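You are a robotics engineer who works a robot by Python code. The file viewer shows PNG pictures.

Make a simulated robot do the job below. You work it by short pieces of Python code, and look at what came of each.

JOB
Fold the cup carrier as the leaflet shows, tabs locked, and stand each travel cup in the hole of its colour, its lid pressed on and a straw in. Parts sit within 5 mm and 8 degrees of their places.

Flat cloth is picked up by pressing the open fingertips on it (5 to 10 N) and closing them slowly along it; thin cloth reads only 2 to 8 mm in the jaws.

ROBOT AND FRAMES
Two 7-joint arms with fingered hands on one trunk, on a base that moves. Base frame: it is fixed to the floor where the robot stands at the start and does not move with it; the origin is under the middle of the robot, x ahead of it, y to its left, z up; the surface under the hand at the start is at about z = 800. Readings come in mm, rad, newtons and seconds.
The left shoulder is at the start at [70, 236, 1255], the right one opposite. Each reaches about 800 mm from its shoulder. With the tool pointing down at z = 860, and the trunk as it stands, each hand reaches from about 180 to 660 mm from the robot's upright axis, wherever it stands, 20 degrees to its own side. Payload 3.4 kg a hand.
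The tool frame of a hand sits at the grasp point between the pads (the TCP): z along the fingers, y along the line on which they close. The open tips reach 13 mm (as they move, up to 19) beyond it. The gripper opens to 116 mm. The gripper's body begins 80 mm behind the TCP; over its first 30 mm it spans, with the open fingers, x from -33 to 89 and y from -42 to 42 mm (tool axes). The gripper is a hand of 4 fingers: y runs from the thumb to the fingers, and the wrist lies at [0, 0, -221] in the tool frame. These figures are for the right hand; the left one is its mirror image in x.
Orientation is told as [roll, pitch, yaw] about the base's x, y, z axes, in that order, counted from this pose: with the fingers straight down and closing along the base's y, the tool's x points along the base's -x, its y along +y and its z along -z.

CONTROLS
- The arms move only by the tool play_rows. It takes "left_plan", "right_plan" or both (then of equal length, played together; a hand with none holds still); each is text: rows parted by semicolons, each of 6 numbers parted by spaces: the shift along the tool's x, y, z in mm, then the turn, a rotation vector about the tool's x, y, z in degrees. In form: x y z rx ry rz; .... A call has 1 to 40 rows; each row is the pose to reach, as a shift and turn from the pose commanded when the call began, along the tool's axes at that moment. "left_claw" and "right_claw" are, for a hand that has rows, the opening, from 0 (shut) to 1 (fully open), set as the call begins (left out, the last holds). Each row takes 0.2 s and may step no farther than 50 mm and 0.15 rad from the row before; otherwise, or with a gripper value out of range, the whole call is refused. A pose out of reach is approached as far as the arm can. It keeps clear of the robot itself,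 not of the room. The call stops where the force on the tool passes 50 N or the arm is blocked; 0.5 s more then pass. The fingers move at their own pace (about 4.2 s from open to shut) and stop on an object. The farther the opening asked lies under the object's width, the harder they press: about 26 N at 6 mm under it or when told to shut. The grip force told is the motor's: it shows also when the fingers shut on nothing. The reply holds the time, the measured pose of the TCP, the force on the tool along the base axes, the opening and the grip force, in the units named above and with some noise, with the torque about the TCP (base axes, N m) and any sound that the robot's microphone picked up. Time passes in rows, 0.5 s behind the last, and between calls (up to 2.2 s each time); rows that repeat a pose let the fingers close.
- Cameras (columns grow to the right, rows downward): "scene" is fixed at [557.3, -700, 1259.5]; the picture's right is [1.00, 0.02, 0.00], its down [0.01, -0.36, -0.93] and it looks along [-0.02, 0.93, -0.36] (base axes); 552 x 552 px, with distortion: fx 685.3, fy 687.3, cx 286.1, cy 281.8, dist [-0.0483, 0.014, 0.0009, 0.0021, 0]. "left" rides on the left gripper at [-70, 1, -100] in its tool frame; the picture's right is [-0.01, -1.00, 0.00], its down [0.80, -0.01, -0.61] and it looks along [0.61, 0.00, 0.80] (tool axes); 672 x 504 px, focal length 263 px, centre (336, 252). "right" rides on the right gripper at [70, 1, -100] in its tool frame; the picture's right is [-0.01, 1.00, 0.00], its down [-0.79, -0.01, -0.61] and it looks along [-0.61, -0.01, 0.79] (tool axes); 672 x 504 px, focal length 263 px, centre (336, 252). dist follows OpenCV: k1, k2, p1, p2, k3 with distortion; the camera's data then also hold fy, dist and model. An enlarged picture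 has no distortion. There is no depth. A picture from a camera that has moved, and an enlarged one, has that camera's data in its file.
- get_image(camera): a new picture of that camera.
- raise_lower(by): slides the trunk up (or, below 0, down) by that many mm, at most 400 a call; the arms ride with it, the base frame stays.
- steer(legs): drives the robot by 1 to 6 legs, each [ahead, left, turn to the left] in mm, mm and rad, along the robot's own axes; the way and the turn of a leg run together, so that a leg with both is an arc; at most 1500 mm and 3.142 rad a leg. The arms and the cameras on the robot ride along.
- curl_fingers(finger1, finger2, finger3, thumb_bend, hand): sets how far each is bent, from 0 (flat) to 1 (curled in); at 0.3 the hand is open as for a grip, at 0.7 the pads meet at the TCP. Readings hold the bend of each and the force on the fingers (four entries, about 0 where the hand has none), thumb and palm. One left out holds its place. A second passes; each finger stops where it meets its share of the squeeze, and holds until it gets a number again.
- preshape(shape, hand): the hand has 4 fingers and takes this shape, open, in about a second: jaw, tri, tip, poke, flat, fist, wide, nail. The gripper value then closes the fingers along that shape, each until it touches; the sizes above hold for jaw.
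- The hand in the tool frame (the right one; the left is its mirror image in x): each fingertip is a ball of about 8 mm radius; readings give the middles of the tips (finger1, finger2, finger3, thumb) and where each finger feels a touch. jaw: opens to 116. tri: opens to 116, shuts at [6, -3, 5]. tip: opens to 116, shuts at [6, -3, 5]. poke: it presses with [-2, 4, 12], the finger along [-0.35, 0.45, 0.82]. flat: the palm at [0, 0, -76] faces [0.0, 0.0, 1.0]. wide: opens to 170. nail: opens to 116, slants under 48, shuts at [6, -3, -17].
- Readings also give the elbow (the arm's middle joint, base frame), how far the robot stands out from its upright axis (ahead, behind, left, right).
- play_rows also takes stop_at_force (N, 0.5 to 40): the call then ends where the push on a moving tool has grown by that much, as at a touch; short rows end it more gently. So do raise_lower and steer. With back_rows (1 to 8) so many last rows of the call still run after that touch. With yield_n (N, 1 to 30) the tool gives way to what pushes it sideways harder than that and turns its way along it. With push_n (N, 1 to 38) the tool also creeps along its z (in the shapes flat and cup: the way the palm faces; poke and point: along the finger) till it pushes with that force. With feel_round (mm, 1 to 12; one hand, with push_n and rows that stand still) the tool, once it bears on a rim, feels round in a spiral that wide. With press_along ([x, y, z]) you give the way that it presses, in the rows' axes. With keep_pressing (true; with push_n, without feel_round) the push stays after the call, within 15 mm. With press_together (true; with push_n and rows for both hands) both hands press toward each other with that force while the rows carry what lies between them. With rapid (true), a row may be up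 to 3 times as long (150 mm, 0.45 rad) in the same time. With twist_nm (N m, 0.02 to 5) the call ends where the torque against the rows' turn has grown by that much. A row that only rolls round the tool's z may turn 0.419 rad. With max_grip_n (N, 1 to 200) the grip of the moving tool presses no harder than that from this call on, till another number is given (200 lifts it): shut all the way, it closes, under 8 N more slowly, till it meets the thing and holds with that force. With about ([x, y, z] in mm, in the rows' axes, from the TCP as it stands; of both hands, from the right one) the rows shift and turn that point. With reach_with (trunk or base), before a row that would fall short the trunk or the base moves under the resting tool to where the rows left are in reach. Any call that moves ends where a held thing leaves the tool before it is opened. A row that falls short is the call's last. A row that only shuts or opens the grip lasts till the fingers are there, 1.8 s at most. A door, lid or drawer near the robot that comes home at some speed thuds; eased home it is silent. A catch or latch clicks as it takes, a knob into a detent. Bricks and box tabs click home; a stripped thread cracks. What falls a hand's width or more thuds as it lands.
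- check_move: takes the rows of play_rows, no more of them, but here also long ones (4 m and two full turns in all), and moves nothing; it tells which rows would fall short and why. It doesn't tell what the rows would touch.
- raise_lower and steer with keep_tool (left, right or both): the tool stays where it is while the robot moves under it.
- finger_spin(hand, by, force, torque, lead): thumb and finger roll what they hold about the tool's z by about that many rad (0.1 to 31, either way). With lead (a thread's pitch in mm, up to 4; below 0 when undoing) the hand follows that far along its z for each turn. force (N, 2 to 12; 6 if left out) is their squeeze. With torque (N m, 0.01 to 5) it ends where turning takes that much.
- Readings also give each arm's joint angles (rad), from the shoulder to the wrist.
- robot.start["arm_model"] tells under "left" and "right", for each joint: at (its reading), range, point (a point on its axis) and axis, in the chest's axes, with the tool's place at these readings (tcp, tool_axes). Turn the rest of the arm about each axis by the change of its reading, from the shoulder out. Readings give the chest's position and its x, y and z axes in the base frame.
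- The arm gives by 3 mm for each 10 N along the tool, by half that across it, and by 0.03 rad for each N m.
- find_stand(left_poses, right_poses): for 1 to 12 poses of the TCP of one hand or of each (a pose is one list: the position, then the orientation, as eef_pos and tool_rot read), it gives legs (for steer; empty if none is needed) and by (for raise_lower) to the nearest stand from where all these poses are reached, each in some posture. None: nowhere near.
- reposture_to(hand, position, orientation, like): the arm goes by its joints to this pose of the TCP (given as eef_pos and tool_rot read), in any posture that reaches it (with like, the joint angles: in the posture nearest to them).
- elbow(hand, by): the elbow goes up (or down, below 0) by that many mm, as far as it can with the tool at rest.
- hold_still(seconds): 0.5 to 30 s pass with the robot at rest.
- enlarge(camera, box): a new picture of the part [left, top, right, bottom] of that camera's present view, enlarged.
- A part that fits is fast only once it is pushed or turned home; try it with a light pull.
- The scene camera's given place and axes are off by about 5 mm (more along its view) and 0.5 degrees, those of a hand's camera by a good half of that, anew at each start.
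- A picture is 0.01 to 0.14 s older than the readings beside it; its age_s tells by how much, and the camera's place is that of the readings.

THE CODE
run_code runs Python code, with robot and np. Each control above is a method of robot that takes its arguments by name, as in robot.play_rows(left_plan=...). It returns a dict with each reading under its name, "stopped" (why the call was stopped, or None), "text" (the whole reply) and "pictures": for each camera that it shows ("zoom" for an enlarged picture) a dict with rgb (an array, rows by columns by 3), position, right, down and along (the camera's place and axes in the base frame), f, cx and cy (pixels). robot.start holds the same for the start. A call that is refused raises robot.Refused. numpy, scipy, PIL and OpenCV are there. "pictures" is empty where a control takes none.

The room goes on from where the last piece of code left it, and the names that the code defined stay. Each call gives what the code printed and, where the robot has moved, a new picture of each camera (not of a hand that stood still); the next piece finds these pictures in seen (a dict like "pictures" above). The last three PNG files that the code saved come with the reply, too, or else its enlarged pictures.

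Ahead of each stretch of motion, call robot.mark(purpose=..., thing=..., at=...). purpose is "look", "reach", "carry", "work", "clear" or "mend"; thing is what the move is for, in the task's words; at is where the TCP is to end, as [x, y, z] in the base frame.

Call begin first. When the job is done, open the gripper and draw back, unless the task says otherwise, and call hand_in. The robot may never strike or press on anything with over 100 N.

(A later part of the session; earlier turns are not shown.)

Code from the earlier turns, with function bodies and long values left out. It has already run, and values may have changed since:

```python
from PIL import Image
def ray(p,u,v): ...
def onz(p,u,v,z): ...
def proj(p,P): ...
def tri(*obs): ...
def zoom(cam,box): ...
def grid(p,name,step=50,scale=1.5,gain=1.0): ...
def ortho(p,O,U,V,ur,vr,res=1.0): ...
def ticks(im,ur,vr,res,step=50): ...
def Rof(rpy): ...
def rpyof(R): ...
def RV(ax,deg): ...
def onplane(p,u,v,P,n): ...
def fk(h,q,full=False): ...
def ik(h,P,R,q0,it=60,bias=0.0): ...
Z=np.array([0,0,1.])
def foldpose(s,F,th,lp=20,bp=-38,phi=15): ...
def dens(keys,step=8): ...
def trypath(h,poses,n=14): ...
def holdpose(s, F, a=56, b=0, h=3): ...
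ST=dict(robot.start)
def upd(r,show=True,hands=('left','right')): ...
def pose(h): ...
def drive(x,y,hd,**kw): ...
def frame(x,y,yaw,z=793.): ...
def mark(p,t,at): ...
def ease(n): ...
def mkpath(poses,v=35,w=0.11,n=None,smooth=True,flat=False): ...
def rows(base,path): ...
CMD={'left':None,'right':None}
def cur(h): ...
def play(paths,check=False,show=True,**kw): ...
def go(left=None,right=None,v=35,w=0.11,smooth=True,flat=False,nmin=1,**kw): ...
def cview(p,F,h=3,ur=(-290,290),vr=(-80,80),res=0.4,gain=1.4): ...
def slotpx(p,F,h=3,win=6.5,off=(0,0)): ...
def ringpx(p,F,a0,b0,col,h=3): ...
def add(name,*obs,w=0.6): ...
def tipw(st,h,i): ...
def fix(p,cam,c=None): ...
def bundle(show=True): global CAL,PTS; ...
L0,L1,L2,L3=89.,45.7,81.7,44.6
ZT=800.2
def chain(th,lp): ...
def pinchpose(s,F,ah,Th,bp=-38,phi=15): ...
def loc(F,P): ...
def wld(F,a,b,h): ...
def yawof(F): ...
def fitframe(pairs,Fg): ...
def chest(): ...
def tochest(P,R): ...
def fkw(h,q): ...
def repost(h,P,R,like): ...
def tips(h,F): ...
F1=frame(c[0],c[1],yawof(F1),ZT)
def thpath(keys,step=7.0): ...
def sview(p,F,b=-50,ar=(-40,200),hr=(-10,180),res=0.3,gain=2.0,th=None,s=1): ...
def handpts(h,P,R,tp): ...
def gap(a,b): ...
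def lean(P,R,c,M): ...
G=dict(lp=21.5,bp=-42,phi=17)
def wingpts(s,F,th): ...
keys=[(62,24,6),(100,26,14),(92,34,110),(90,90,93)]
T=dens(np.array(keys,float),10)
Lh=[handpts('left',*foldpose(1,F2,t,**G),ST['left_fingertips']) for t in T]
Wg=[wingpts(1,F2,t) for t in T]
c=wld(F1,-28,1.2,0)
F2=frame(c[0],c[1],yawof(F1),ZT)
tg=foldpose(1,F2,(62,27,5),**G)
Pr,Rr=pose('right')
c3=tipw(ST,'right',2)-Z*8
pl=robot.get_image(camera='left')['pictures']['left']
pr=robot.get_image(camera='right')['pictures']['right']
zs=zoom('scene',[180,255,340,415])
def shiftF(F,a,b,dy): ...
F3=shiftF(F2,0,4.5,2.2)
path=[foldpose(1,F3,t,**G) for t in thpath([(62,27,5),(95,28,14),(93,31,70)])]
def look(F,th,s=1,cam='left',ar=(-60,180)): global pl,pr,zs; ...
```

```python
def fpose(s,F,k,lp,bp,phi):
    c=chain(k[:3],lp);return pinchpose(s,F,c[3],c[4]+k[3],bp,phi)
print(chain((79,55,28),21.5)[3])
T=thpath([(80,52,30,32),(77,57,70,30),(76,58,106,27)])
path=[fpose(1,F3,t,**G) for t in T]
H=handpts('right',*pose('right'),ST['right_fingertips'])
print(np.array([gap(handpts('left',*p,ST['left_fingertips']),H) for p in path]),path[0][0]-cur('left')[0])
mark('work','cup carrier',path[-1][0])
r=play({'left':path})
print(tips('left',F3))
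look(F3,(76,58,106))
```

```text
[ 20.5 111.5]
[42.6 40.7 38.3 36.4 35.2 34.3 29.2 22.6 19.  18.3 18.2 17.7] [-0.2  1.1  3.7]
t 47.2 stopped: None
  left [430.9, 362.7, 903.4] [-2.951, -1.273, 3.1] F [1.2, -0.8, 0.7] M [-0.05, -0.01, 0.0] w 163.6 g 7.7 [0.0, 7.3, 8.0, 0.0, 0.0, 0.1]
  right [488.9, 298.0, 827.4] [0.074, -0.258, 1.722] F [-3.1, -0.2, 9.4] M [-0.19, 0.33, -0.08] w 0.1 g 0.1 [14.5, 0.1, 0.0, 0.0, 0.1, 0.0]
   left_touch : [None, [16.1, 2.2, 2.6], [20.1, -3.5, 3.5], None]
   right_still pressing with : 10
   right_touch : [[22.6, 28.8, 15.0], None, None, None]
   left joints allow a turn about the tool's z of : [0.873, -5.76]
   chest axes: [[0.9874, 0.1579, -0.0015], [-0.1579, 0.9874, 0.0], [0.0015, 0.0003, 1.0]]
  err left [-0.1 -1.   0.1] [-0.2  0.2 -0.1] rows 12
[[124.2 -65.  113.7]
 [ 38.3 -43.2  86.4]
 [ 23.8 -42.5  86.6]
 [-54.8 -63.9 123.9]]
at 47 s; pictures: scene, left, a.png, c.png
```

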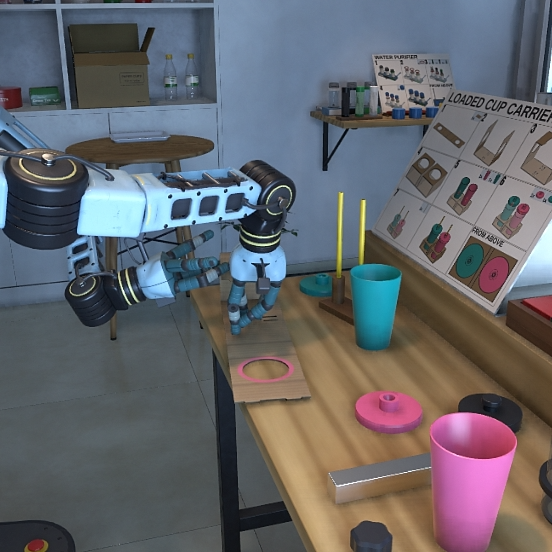

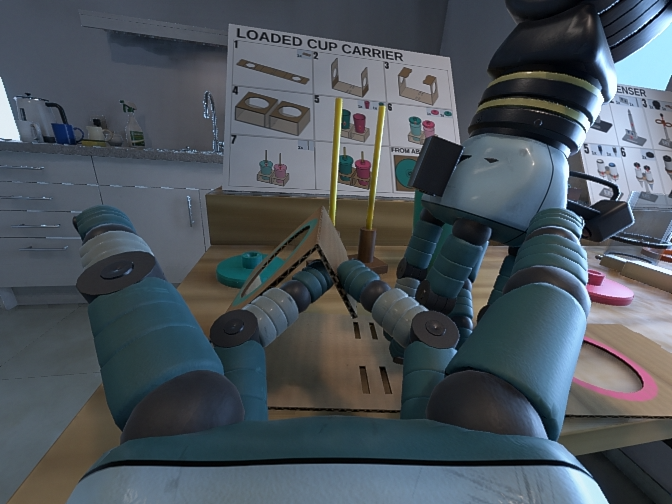

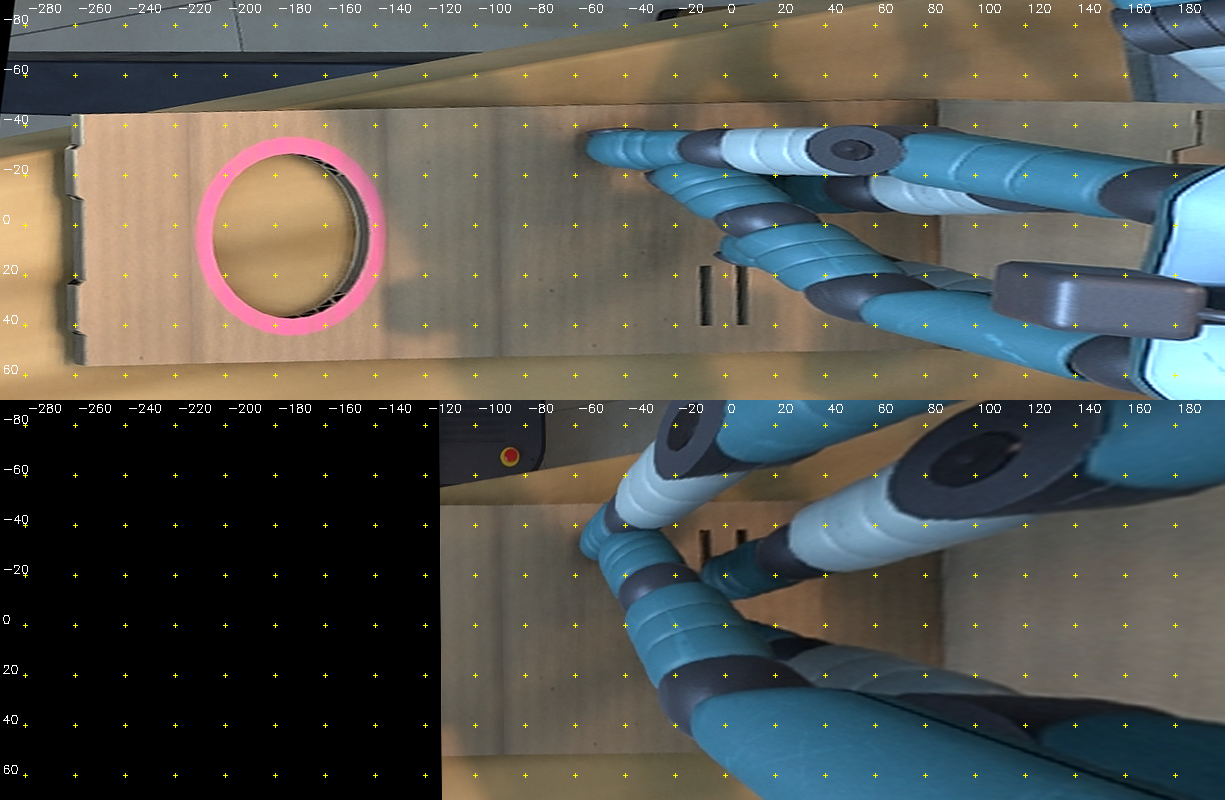

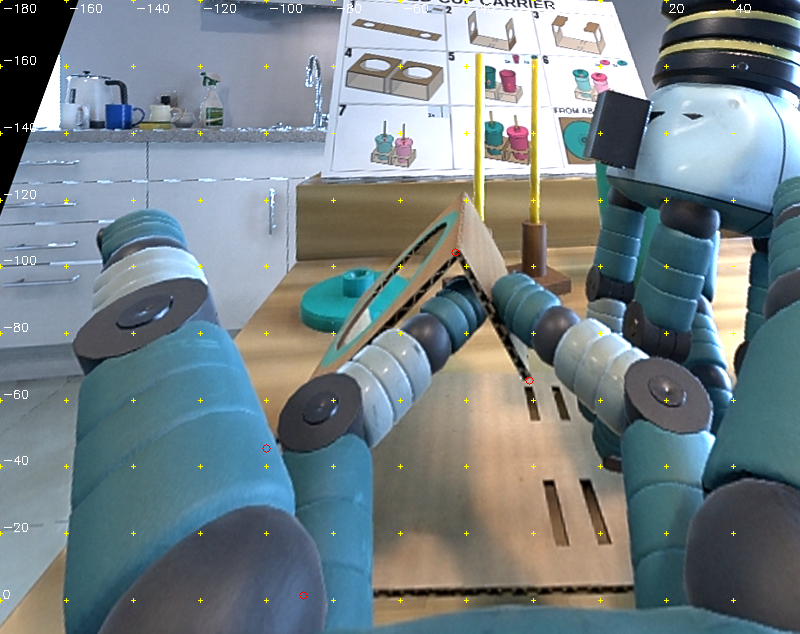

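```python
zl5=zoom('left',[266,300,426,420])
o=slotpx(fix(zl5,'left'),F3,h=2.6);print({k:v[1:] for k,v in o.items()})
F4=shiftF(F3,0.3,1.3,0.9)
pre=(7.25,34.5)
W=[pinchpose(1,F4,(20,68),274,-43,12),pinchpose(1,F4,(10.5,48),280,-43,5),pinchpose(1,F4,pre,282,-43,2)]
path=mkpath([cur('left')]+W,v=7,w=0.07)
print(np.array([gap(handpts('left',*p,ST['left_fingertips']),H) for p in path]))
mark('work','cup carrier',path[-1][0])
r=play({'left':path})
print(tips('left',F4))
look(F4,(90,83.7,96.3))
zl6=zoom('left',[256,215,416,335]);Image.fromarray(np.clip(zl6['rgb']*1.8,0,255).astype(np.uint8)).save('d.png')
```

```text
{(-1, -1): (np.float64(-5.8), np.float64(-25.5), 110), (-1, 1): (np.float64(-4.8), np.float64(28.0), 111), (1, -1): (np.float64(8.6), np.float64(-25.8), 112), (1, 1): (np.float64(9.6), np.float64(28.0), 111)}
[17.  15.4 15.8 13.9  9.2  6.6  5.8  5.9  6.5]
t 49.8 stopped: None
  left [440.6, 334.2, 853.6] [1.744, -1.357, -1.591] F [-1.1, -0.9, 0.7] M [0.01, -0.05, 0.02] w 163.6 g 6.6 [0.0, 6.4, 6.7, 0.0, 0.1, 0.1]
  right [488.7, 297.9, 827.5] [0.071, -0.257, 1.723] F [-1.9, 0.1, 11.5] M [-0.28, 0.39, -0.06] w 0.1 g 0.1 [16.0, 0.1, 0.1, 0.1, 0.0, 0.0]
   left_touch : [None, [17.0, 1.2, 1.3], [20.1, -2.5, 3.5], None]
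   right_still pressing with : 10
   right_touch : [[21.1, 30.2, 15.3], None, None, None]
   left joints allow a turn about the tool's z of : [0.524, -6.283]
   chest axes: [[0.9874, 0.1579, -0.001], [-0.1579, 0.9874, 0.0], [0.001, 0.0002, 1.0]]
  err left [0.3 0.1 0.4] [ 0.1 -0.1 -0.1] rows 9
[[ 88.4 -56.3  90.8]
 [ 13.6 -43.3  37.5]
 [ -0.3 -42.7  33.7]
 [-86.9 -55.2  53.2]]
at 50 s; pictures: scene, left, a.png, c.png, d.png
```

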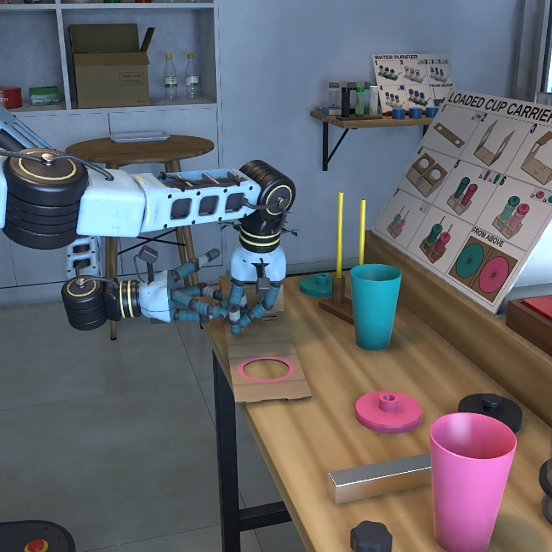

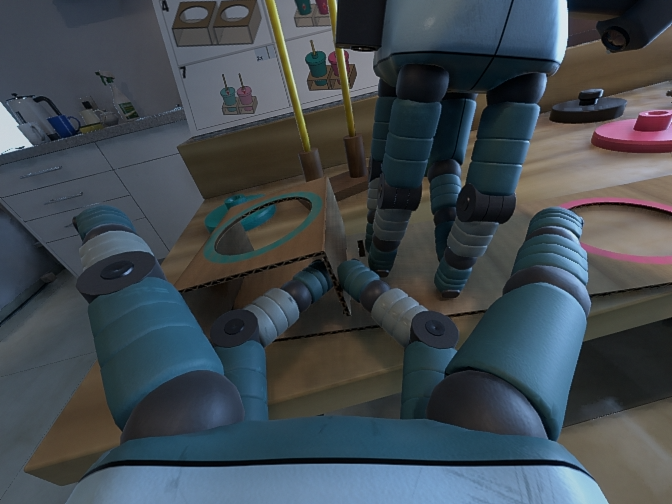

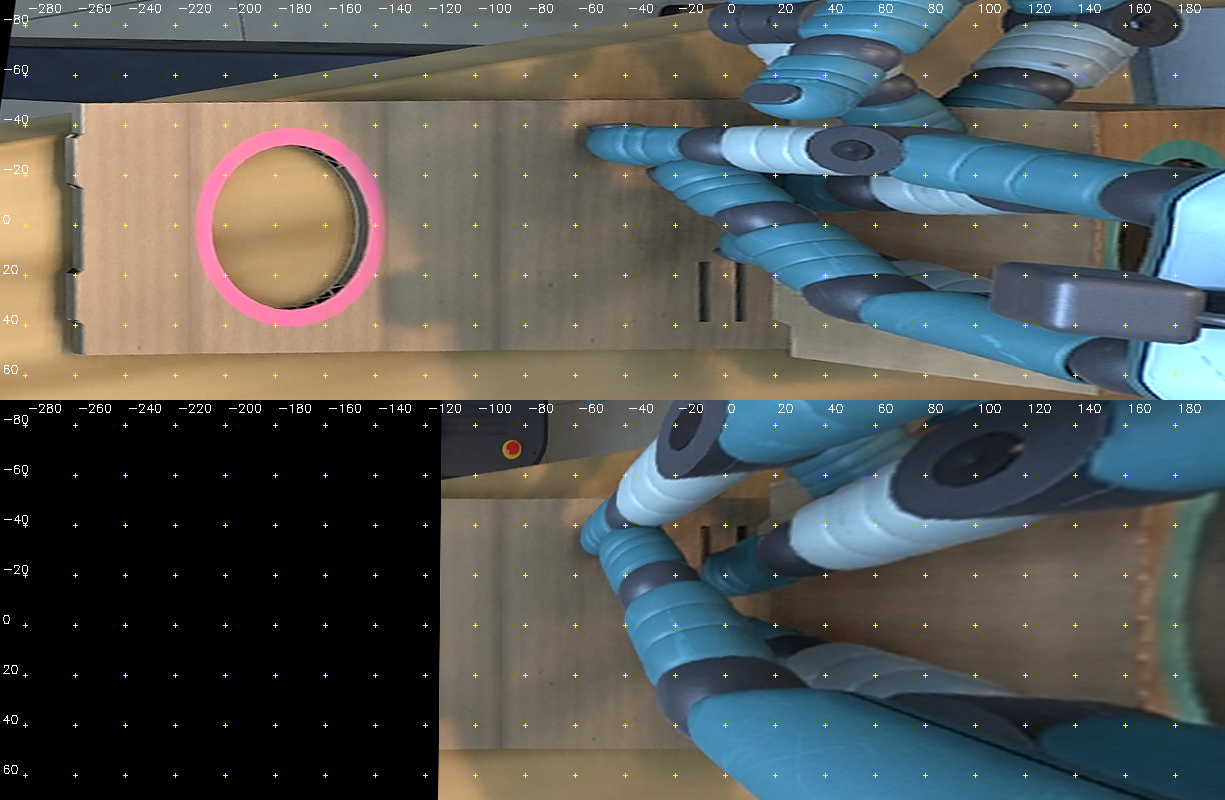

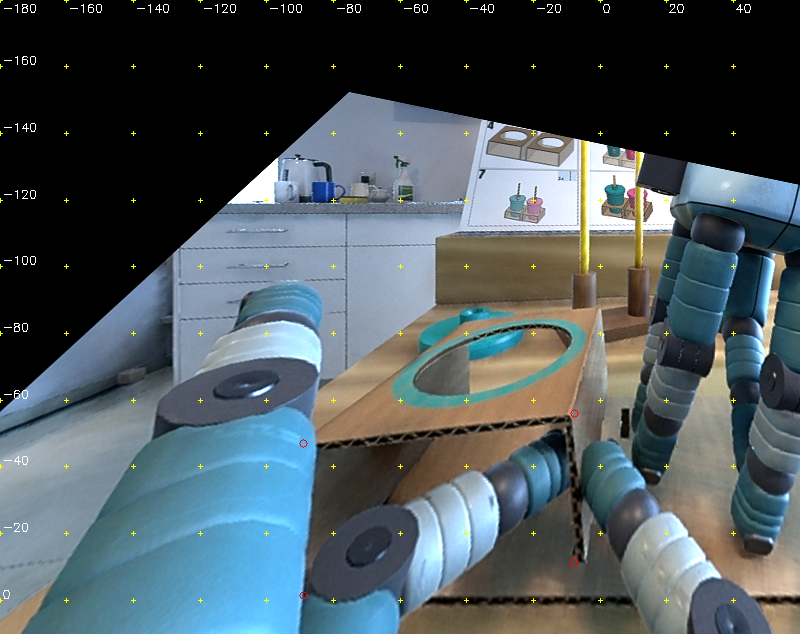

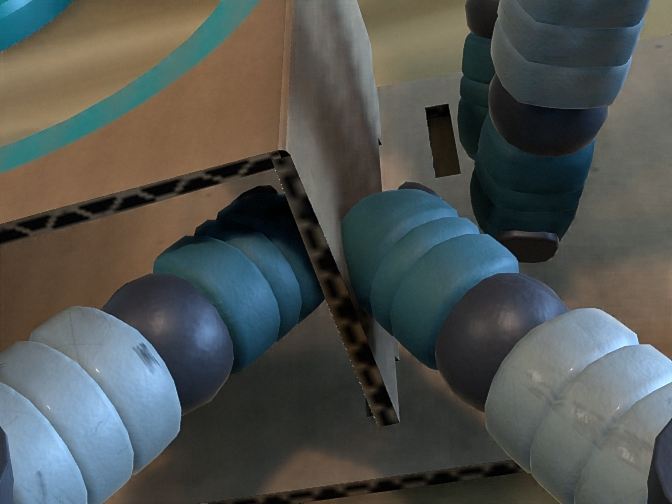

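```python
p=fix(zl6,'left')
print(loc(F4,onz(p,442,141,ZT+2.6)),loc(F4,onplane(p,388,424,wld(F4,0,-50,0),F4[2])),loc(F4,onplane(p,283,160,wld(F4,0,-50,0),F4[2])),loc(F4,onz(p,380,476,ZT+2.6)))
tg=pinchpose(1,F4,(9.5,30.5),282,-43,2)
mark('work','cup carrier',tg[0])
r=go(left=[tg],v=1.6)
print(tips('left',F4))
zl6=zoom('left',[286,225,406,335]);Image.fromarray(np.clip(zl6['rgb']*1.8,0,255).astype(np.uint8)).save('d.png')
Image.fromarray(sview(fix(zl6,'left'),F4,ar=(-25,45),hr=(-5,70),res=0.1)).save('c.png')
zs=zoom('scene',[245,290,295,340]);zr=zoom('right',[340,215,420,275]);Image.fromarray(np.hstack([zs['rgb'][:504],zr['rgb']])).save('e.png')
```

```text
[-6.2 23.9  2.6] [  5.7 -50.   11.2] [  9.4 -50.   54. ] [  8.4 -50.9   2.6]
t 51.0 stopped: None
  left [440.1, 336.4, 849.9] [1.744, -1.357, -1.591] F [1.3, 0.6, 0.9] M [0.0, -0.05, 0.01] w 163.6 g 6.2 [0.0, 6.1, 6.3, 0.1, 0.0, 0.1]
  right [489.0, 297.9, 827.4] [0.071, -0.261, 1.721] F [-2.0, 0.4, 11.6] M [-0.23, 0.43, -0.08] w 0.1 g 0.1 [15.8, 0.0, 0.0, 0.1, 0.0, 0.0]
   left_touch : [None, [16.9, 1.1, 2.5], [20.2, -3.5, 3.3], None]
   right_still pressing with : 10
   right_touch : [[22.5, 30.3, 16.2], None, None, None]
   left joints allow a turn about the tool's z of : [0.524, -6.109]
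   chest axes: [[0.9874, 0.1581, -0.0013], [-0.1581, 0.9874, 0.0], [0.0012, 0.0002, 1.0]]
  err left [0.2 0.  0.7] [ 0.1 -0.1 -0.1] rows 3
[[ 90.6 -56.5  87.1]
 [ 15.8 -43.4  33.8]
 [  1.9 -42.9  30. ]
 [-84.7 -55.3  49.5]]
at 51 s; pictures: scene, left, d.png, c.png, e.png
```

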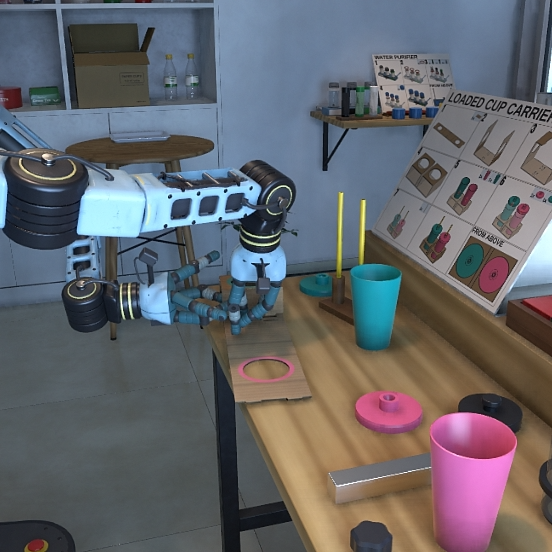

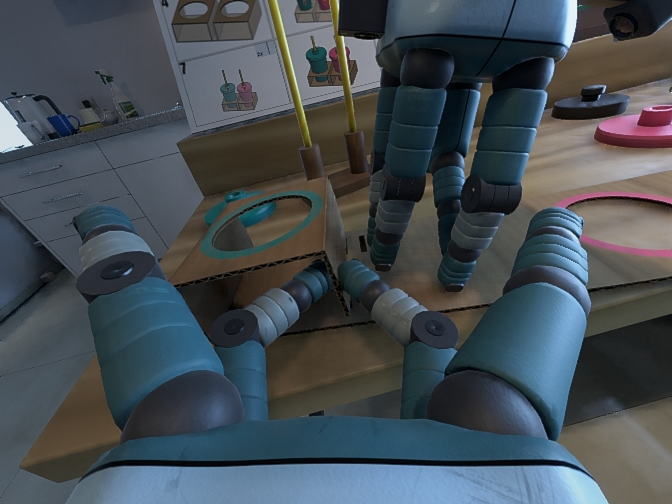

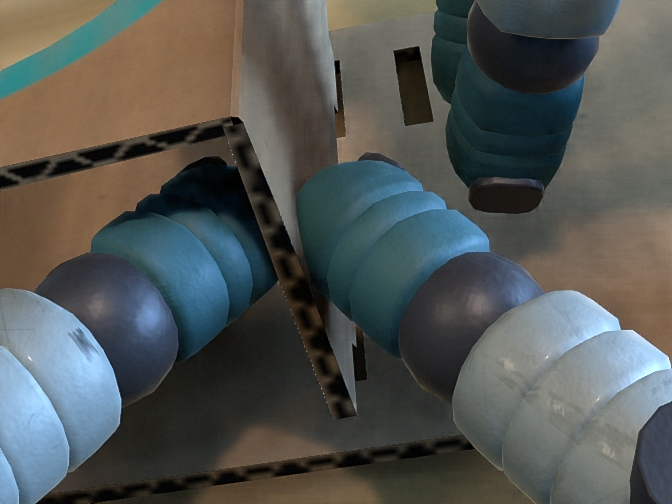

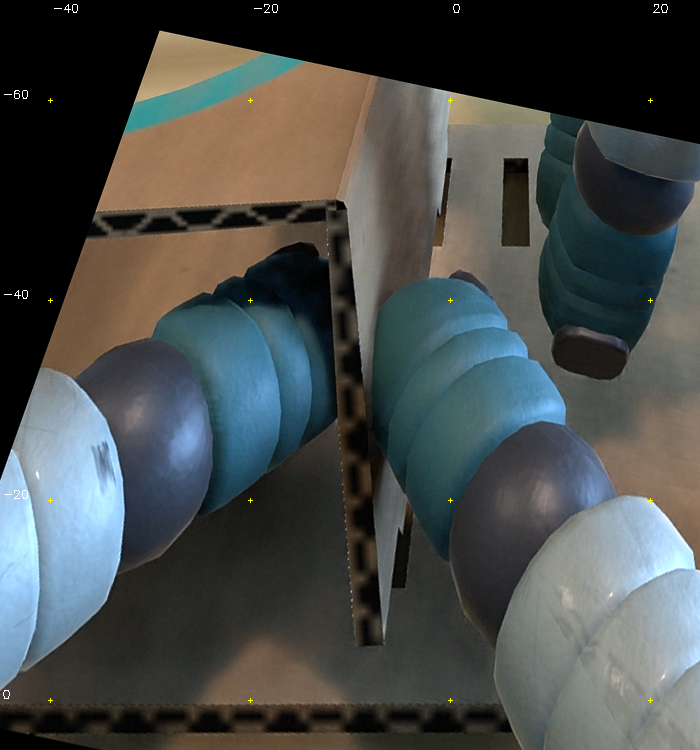

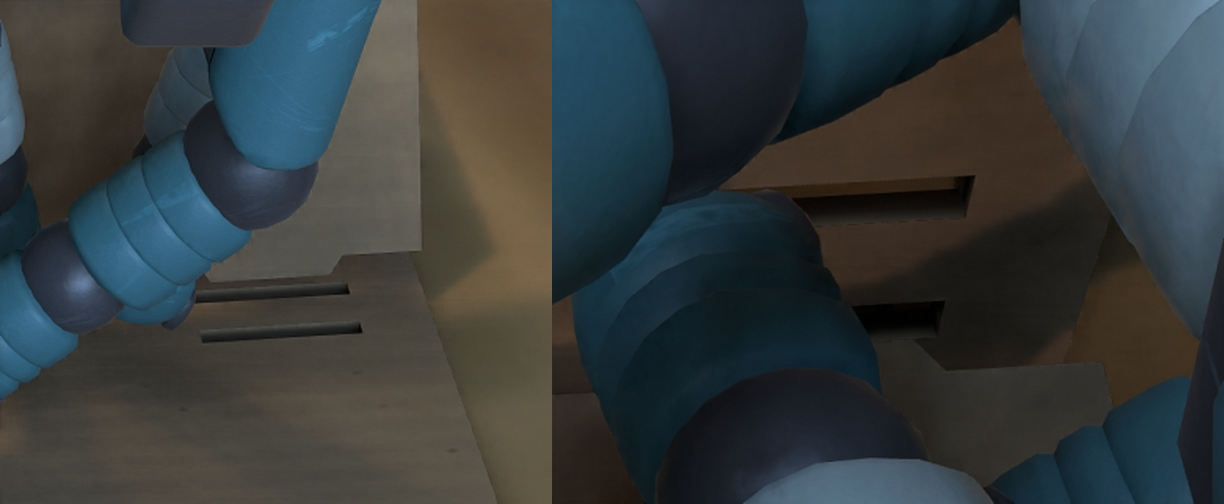

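```python
tg=pinchpose(1,F4,(9.5,22.5),282,-43,2)
mark('work','cup carrier tabs',tg[0])
r=go(left=[tg],v=1.2,flat=True,stop_at_force=9)
print(r['text'])
print(tips('left',F4))
def tabview():
    global zl6,zs,zr
    zl6=zoom('left',[286,225,406,335])
    Image.fromarray(sview(fix(zl6,'left'),F4,ar=(-25,45),hr=(-5,70),res=0.1)).save('c.png')
    zs=zoom('scene',[245,290,295,340]);zr=zoom('right',[340,215,420,275]);Image.fromarray(np.hstack([zs['rgb'][:504],zr['rgb']])).save('e.png')
tabview()
```

```text
t 52.9 stopped: None
  left [440.0, 334.9, 841.9] [1.751, -1.358, -1.6] F [0.6, 0.7, 3.6] M [-0.03, -0.05, 0.01] w 163.6 g 6.0 [0.1, 6.1, 6.5, 0.1, 0.0, 0.1]
  right [488.5, 297.8, 827.5] [0.072, -0.258, 1.723] F [-3.1, -0.4, 10.7] M [-0.22, 0.38, -0.06] w 0.1 g 0.1 [16.7, 0.0, 0.0, 0.0, 0.0, 0.0]
   left_touch : [None, [16.9, 0.6, 1.8], [20.0, -2.2, 2.7], None]
   right_still pressing with : 10
   right_touch : [[21.9, 28.1, 13.9], None, None, None]
   left joints allow a turn about the tool's z of : [0.524, -6.109]
   heard : click, click
   heard: click, click
  err left [ 0.1 -1.5  0.7] [ 0.  -0.2 -0.2] rows 7
time_s: 52.9
left_eef_pos: [440.0, 334.9, 841.9]
left_tool_rot: [1.751, -1.358, -1.6]
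left_ft_force: [0.6, 0.7, 3.6]
left_moment: [-0.03, -0.05, 0.01]
left_width: 163.6
left_finger_force: 6.0
left_shape: fingers
left_bend: [0.01, 0.71, 0.7, 0.01]
left_finger forces: [0.1, 6.1, 6.5, 0.1, 0.0, 0.1]
left_fingertips: [[-19.2, 91.0, -9.6], [17.8, 6.7, 2.2], [18.6, -7.7, 2.7], [-19.0, -88.3, -8.2]]
left_touch: [-, [16.9, 0.6, 1.8], [20.0, -2.2, 2.7], -]
left_joint angles: [0.806, 0.147, -1.745, 1.372, -0.824, -1.449, -2.981]
left_elbow: [120.0, 560.7, 963.1]
right_eef_pos: [488.5, 297.8, 827.5]
right_tool_rot: [0.072, -0.258, 1.723]
right_ft_force: [-3.1, -0.4, 10.7]
right_still pressing with: 10
right_moment: [-0.22, 0.38, -0.06]
right_width: 0.1
right_finger_force: 0.1
right_shape: flat
right_bend: [0.54, 0.64, 0.64, 0.7]
right_finger forces: [16.7, 0.0, 0.0, 0.0, 0.0, 0.0]
right_fingertips: [[19.6, 26.3, 14.1], [-18.8, 10.8, 12.7], [-18.8, -11.5, 13.2], [19.0, 18.4, -1.4]]
right_touch: [[21.9, 28.1, 13.9], -, -, -]
right_joint angles: [1.241, 0.211, -1.283, 0.81, 1.45, -1.422, -2.606]
right_elbow: [266.3, 61.2, 1074.4]
left joints allow a turn about the tool's z of: [0.524, -6.109]
trunk travel left (down, up): [-661.0, 279.0]
robot x, y, heading: [-103.8, 277.1, 0.158]
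stands out: [652.0, 263.0, 313.0, 340.0]
chest position: [-102.3, 275.0, 1153.2]
chest axes: [[0.9874, 0.158, -0.0006], [-0.158, 0.9874, 0.0], [0.0006, 0.0001, 1.0]]
heard: click, click
[[ 89.2 -56.7  79. ]
 [ 14.3 -43.7  25.8]
 [  0.4 -43.2  22. ]
 [-86.1 -55.8  41.6]]
at 53 s; pictures: scene, left, c.png, e.png
```

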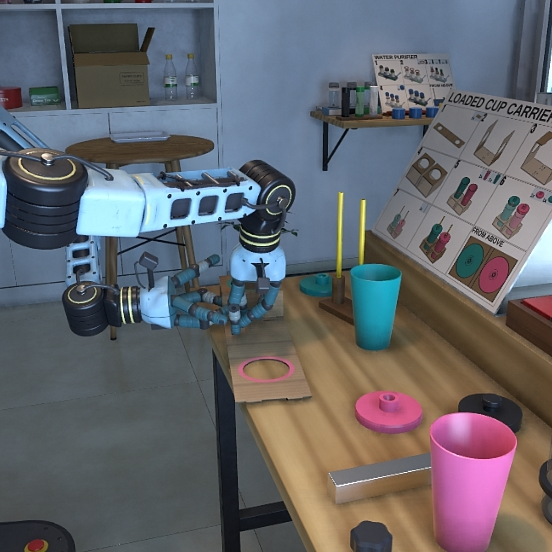

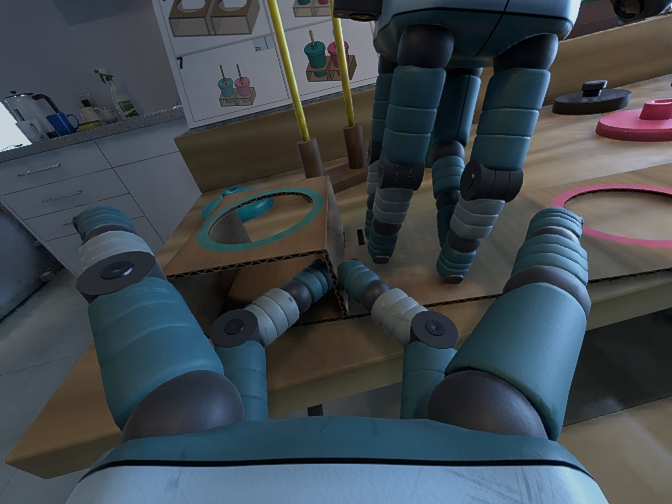

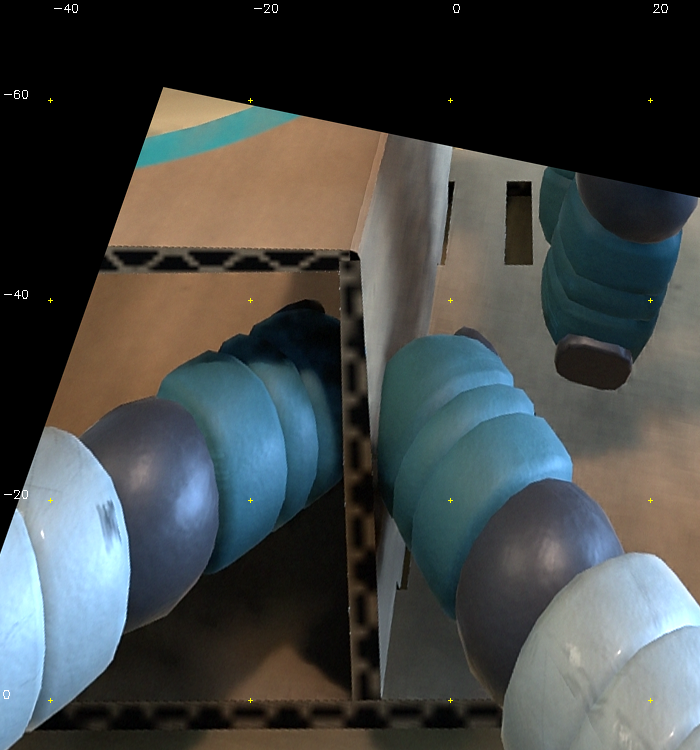

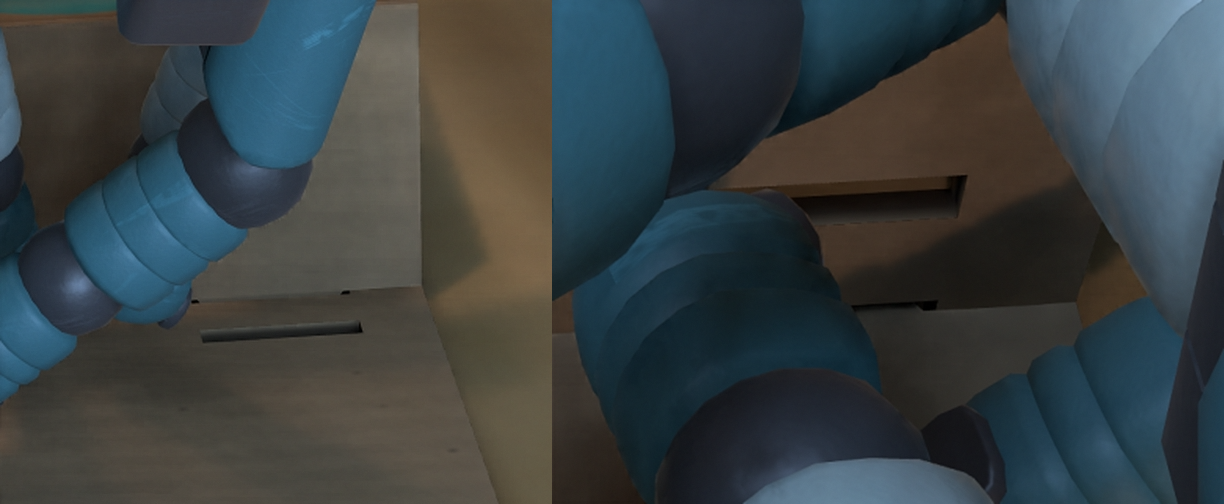

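```python
tg=pinchpose(1,F4,(9.0,26.0),282,-43,2)
mark('work','cup carrier tabs',tg[0])
r=go(left=[tg],v=1.2,flat=True)
print(tips('left',F4))
tabview()
```

```text
t 54.1 stopped: None
  left [440.8, 336.0, 845.0] [1.736, -1.357, -1.587] F [-0.5, 0.3, -0.8] M [0.0, -0.01, 0.01] w 163.6 g 6.6 [0.0, 7.3, 6.3, 0.0, 0.0, 0.0]
  right [488.8, 297.9, 827.4] [0.072, -0.258, 1.723] F [-2.5, 0.1, 8.9] M [-0.2, 0.4, -0.04] w 0.1 g 0.1 [15.1, 0.0, 0.0, 0.0, 0.1, 0.1]
   left_touch : [None, [16.9, 0.9, 2.1], [20.0, -1.4, 3.2], None]
   right_still pressing with : 10
   right_touch : [[21.8, 29.1, 12.7], None, None, None]
   left joints allow a turn about the tool's z of : [0.524, -6.109]
   chest axes: [[0.9874, 0.158, -0.0014], [-0.158, 0.9874, -0.0001], [0.0014, 0.0003, 1.0]]
  err left [0.8 0.1 0.3] [ 0.1 -0.  -0.3] rows 3
[[ 90.2 -55.5  82.3]
 [ 15.3 -42.8  28.9]
 [  1.4 -42.3  25.1]
 [-85.1 -55.   44.6]]
at 54 s; pictures: scene, c.png, e.png
```

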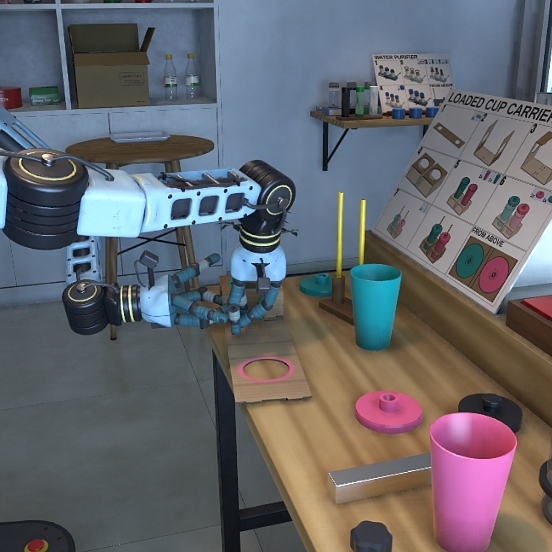

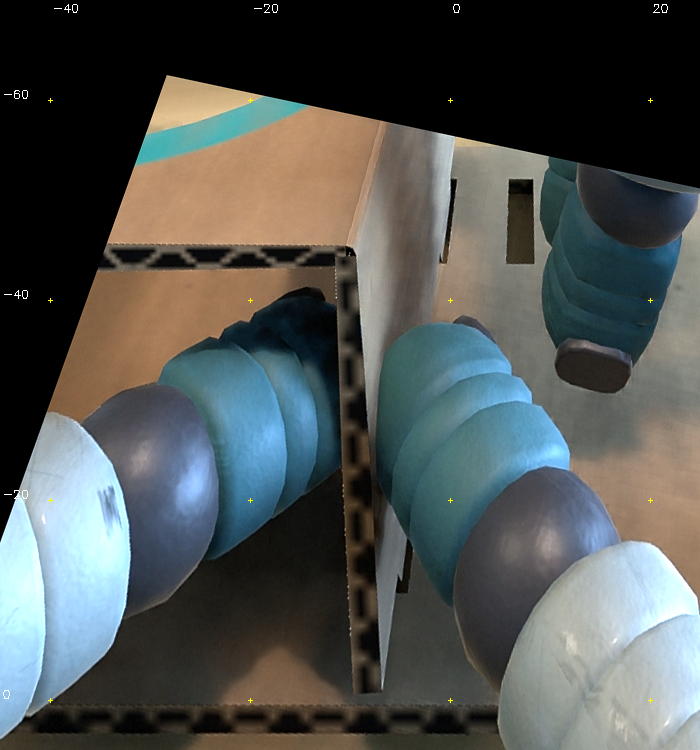

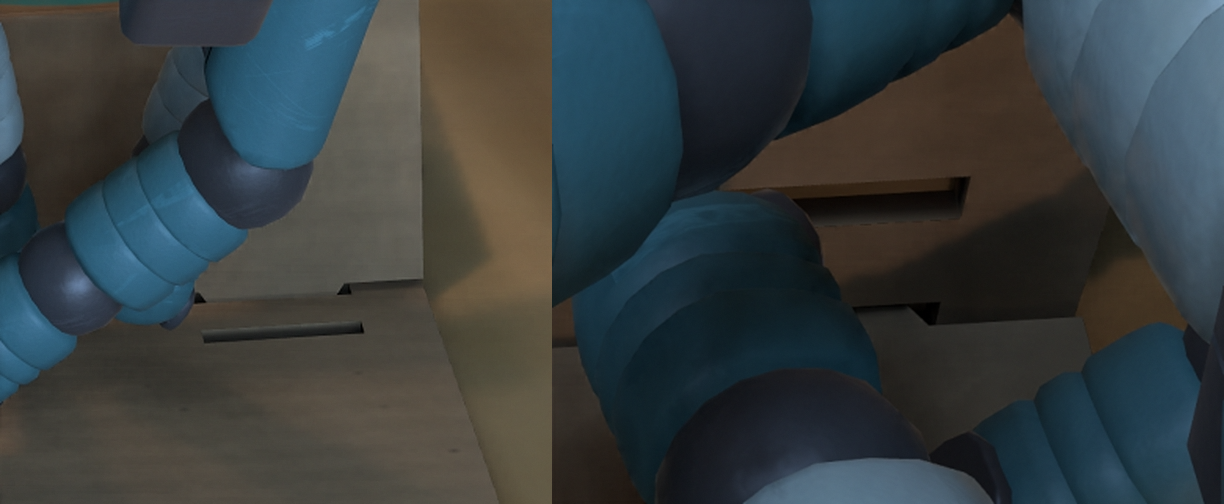

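```python
r=upd(robot.hold_still(seconds=0.6))
```

```text
t 54.7 stopped: None
  left [440.9, 335.9, 845.1] [1.738, -1.357, -1.587] F [-0.1, 1.8, -1.9] M [0.02, -0.01, 0.02] w 163.6 g 7.4 [0.0, 7.4, 6.2, 0.0, 0.0, 0.0]
  right [488.2, 297.4, 829.4] [0.07, -0.258, 1.723] F [-0.5, -0.4, 12.4] M [-0.28, 0.38, -0.05] w 0.1 g 0.1 [16.8, 0.0, 0.0, 0.1, 0.0, 0.1]
   left_mean force : [-0.43, 0.77, -1.17]
   left_touch : [None, [17.0, 0.8, 2.8], [20.2, -1.7, 2.9], None]
   right_mean force : [-2.71, -0.14, 9.35]
   right_still pressing with : 10
   right_touch : [[22.2, 29.5, 14.8], None, None, None]
   chest axes: [[0.9874, 0.158, -0.0016], [-0.158, 0.9874, -0.0002], [0.0015, 0.0004, 1.0]]
at 55 s; pictures: scene
```

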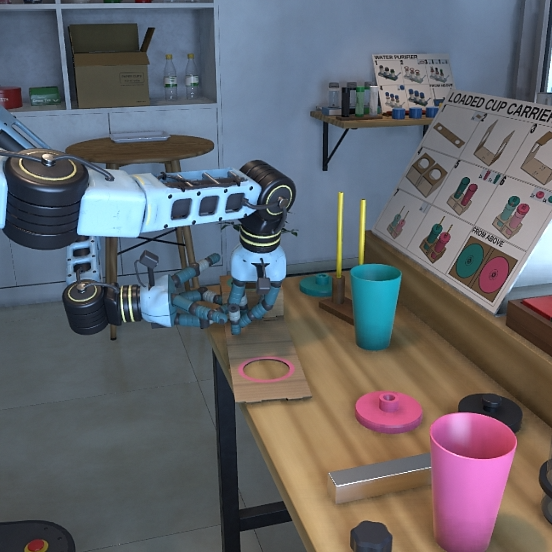

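```python
Pr,Rr=pose('right');CMD['right']=(Pr-Z*3,Rr)
Pup=Pr+Z*85-F4[1]*70-F4[2]*40
tg=pinchpose(1,F4,(8.5,23.3),280,-43,2)
mark('clear','cup carrier',Pup)
r=go(left=[tg],v=2,flat=True,show=False);print(r['left_ft_force'],r.get('heard'))
F5=shiftF(F4,3,-8,-4)
tg2=pinchpose(1,F5,(8.5,24.2),278,-43,2)
pr_=mkpath([cur('right'),(Pr+Z*25-F4[1]*8,Rr),(Pup,Rr)],n=8)
pl_=[tg]*2+mkpath([tg,tg2],n=6)
mark('work','cup carrier',tg2[0])
r=play({'left':pl_,'right':pr_})
zs=zoom('scene',[180,255,340,415])
Image.fromarray(cview(fix(zs,'scene'),F5,h=2.6,ur=(-290,200),vr=(-90,70))).save('a.png')
```

```text
[1.3, 0.0, 2.9] None
t 58.7 stopped: None
  left [433.0, 341.3, 843.0] [1.816, -1.426, -1.734] F [1.5, -0.9, 3.1] M [0.0, -0.04, 0.0] w 163.6 g 6.1 [0.0, 6.0, 6.5, 0.1, 0.1, 0.1]
  right [460.9, 222.6, 910.0] [0.061, -0.265, 1.729] F [0.6, -0.2, -0.1] M [-0.02, 0.0, 0.03] w 0.1 g 0.1 [0.0, 0.0, 0.0, 0.0, 0.0, 0.0]
   left_touch : [None, [17.2, 1.5, 2.9], [19.3, -1.7, 3.2], None]
   left joints allow a turn about the tool's z of : [0.698, -6.109]
   right joints allow a turn about the tool's z of : [5.411, -0.524]
   chest axes: [[0.9874, 0.158, -0.0028], [-0.158, 0.9874, 0.0006], [0.0028, -0.0002, 1.0]]
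  err left [ 1.5 -0.3 -0.1] [ 0.  -0.  -0.2] rows 8
  err right [ 1.2  0.6 -4.4] [ 0.5 -0.4  0.2] rows 8
at 59 s; pictures: scene, right, left, a.png
```

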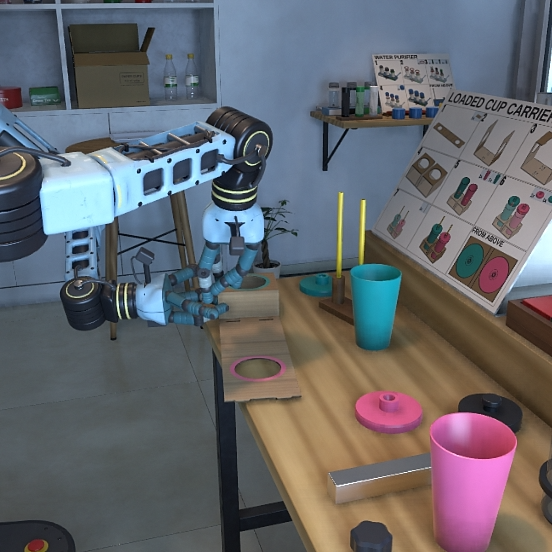

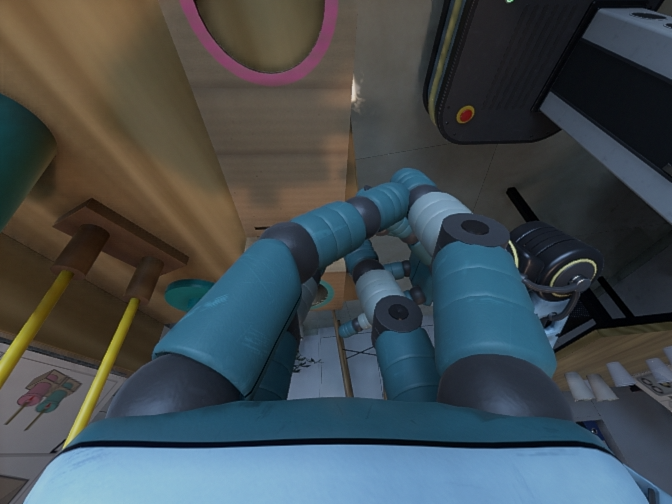

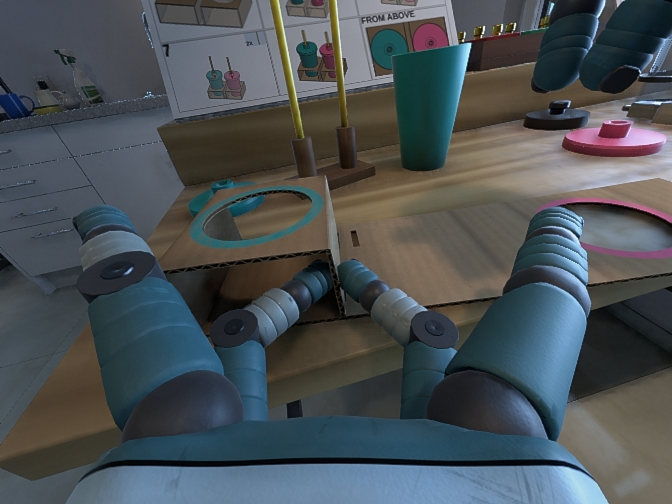

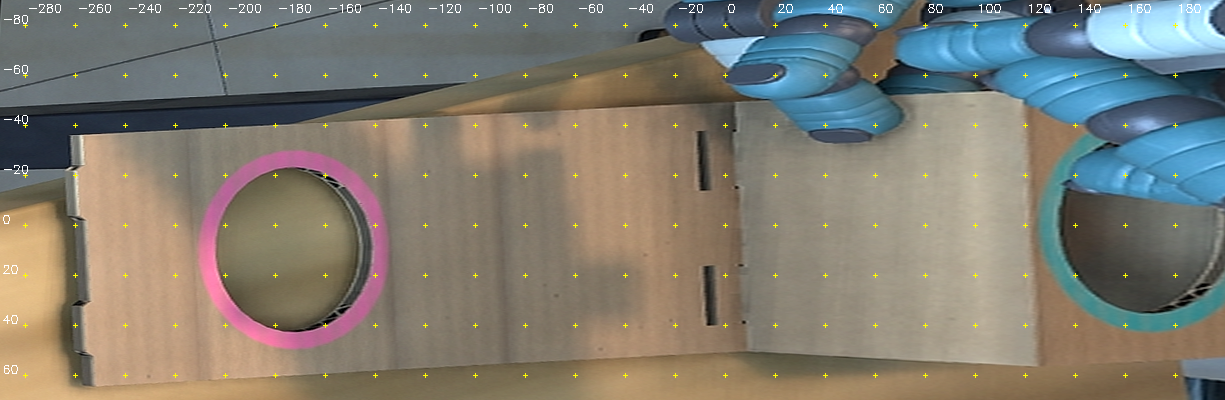

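```python
F5=shiftF(F5,0,-9.5,0)
tg2=pinchpose(1,F5,(8.5,25.0),276,-43,2)
mark('work','cup carrier',tg2[0])
r=go(left=[tg2],v=3)
zs=zoom('scene',[180,255,340,415])
Image.fromarray(cview(fix(zs,'scene'),F5,h=2.6,ur=(-290,200),vr=(-90,70))).save('a.png')
P,R=cur('left');Pb=P-F5[2]*45+Z*12
mark('clear','cup carrier',Pb)
r=upd(robot.curl_fingers(hand='left',finger2=0.62,finger3=0.62),hands=['left'])
r=go(left=[(P-F5[2]*22+Z*2,R),(Pb,R)],v=10)
pl=robot.get_image(camera='left')['pictures']['left']
zs=zoom('scene',[180,255,340,415])
Image.fromarray(np.vstack([cview(fix(p,c),F5,h=2.6,ur=(-290,200),vr=(-90,70)) for p,c in ((zs,'scene'),(pl,'left'))])).save('b.png')
Image.fromarray(sview(fix(pl,'left'),F5,ar=(-30,130),hr=(-10,70),res=0.2)).save('c.png')
```

```text
t 60.1 stopped: None
  left [422.8, 339.8, 844.2] [1.861, -1.459, -1.778] F [0.6, 0.4, 1.3] M [0.01, -0.07, 0.02] w 163.6 g 6.4 [0.1, 6.0, 6.2, 0.0, 0.1, 0.1]
  right [461.0, 222.6, 910.0] [0.061, -0.265, 1.729] F [-0.3, -0.7, -0.2] M [0.0, 0.0, 0.01] w 0.1 g 0.0 [0.0, 0.0, 0.0, 0.1, 0.0, 0.0]
   left_touch : [None, [18.0, 0.7, 2.9], [18.9, -2.0, 3.3], None]
   left joints allow a turn about the tool's z of : [0.698, -6.109]
   chest axes: [[0.9874, 0.158, -0.0029], [-0.158, 0.9874, 0.0007], [0.0029, -0.0002, 1.0]]
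  err left [ 0.8 -1.6  0.2] [ 0.1  0.2 -0.2] rows 4
t 62.5 stopped: None
  left [421.1, 343.7, 845.6] [1.849, -1.458, -1.762] F [-0.9, -0.2, -0.5] M [0.0, 0.01, 0.03] w 163.6 g 0.1 [0.0, 0.2, 0.0, 0.0, 0.0, 0.0]
   left_mean force : [0.31, 0.0, 0.4]
   right_mean force : [0.21, 0.12, 0.06]
   chest axes: [[0.9874, 0.158, -0.003], [-0.158, 0.9874, 0.0006], [0.003, -0.0001, 1.0]]
t 64.1 stopped: None
  left [376.3, 337.2, 855.5] [1.849, -1.458, -1.762] F [-0.3, -0.2, 0.7] M [0.0, 0.01, -0.01] w 163.6 g 0.1 [0.0, 0.1, 0.0, 0.0, 0.0, 0.0]
  right [461.1, 222.7, 909.9] [0.061, -0.265, 1.729] F [0.5, 0.0, 0.5] M [0.02, 0.03, -0.01] w 0.1 g 0.1 [0.0, 0.1, 0.0, 0.0, 0.0, 0.0]
   left joints allow a turn about the tool's z of : [0.698, -6.109]
   chest axes: [[0.9874, 0.158, -0.0029], [-0.158, 0.9874, 0.0006], [0.0029, -0.0001, 1.0]]
  err left [-0.9 -0.3 -0.5] [0.2 0.2 0. ] rows 5
at 64 s; pictures: scene, left, a.png, b.png, c.png
```

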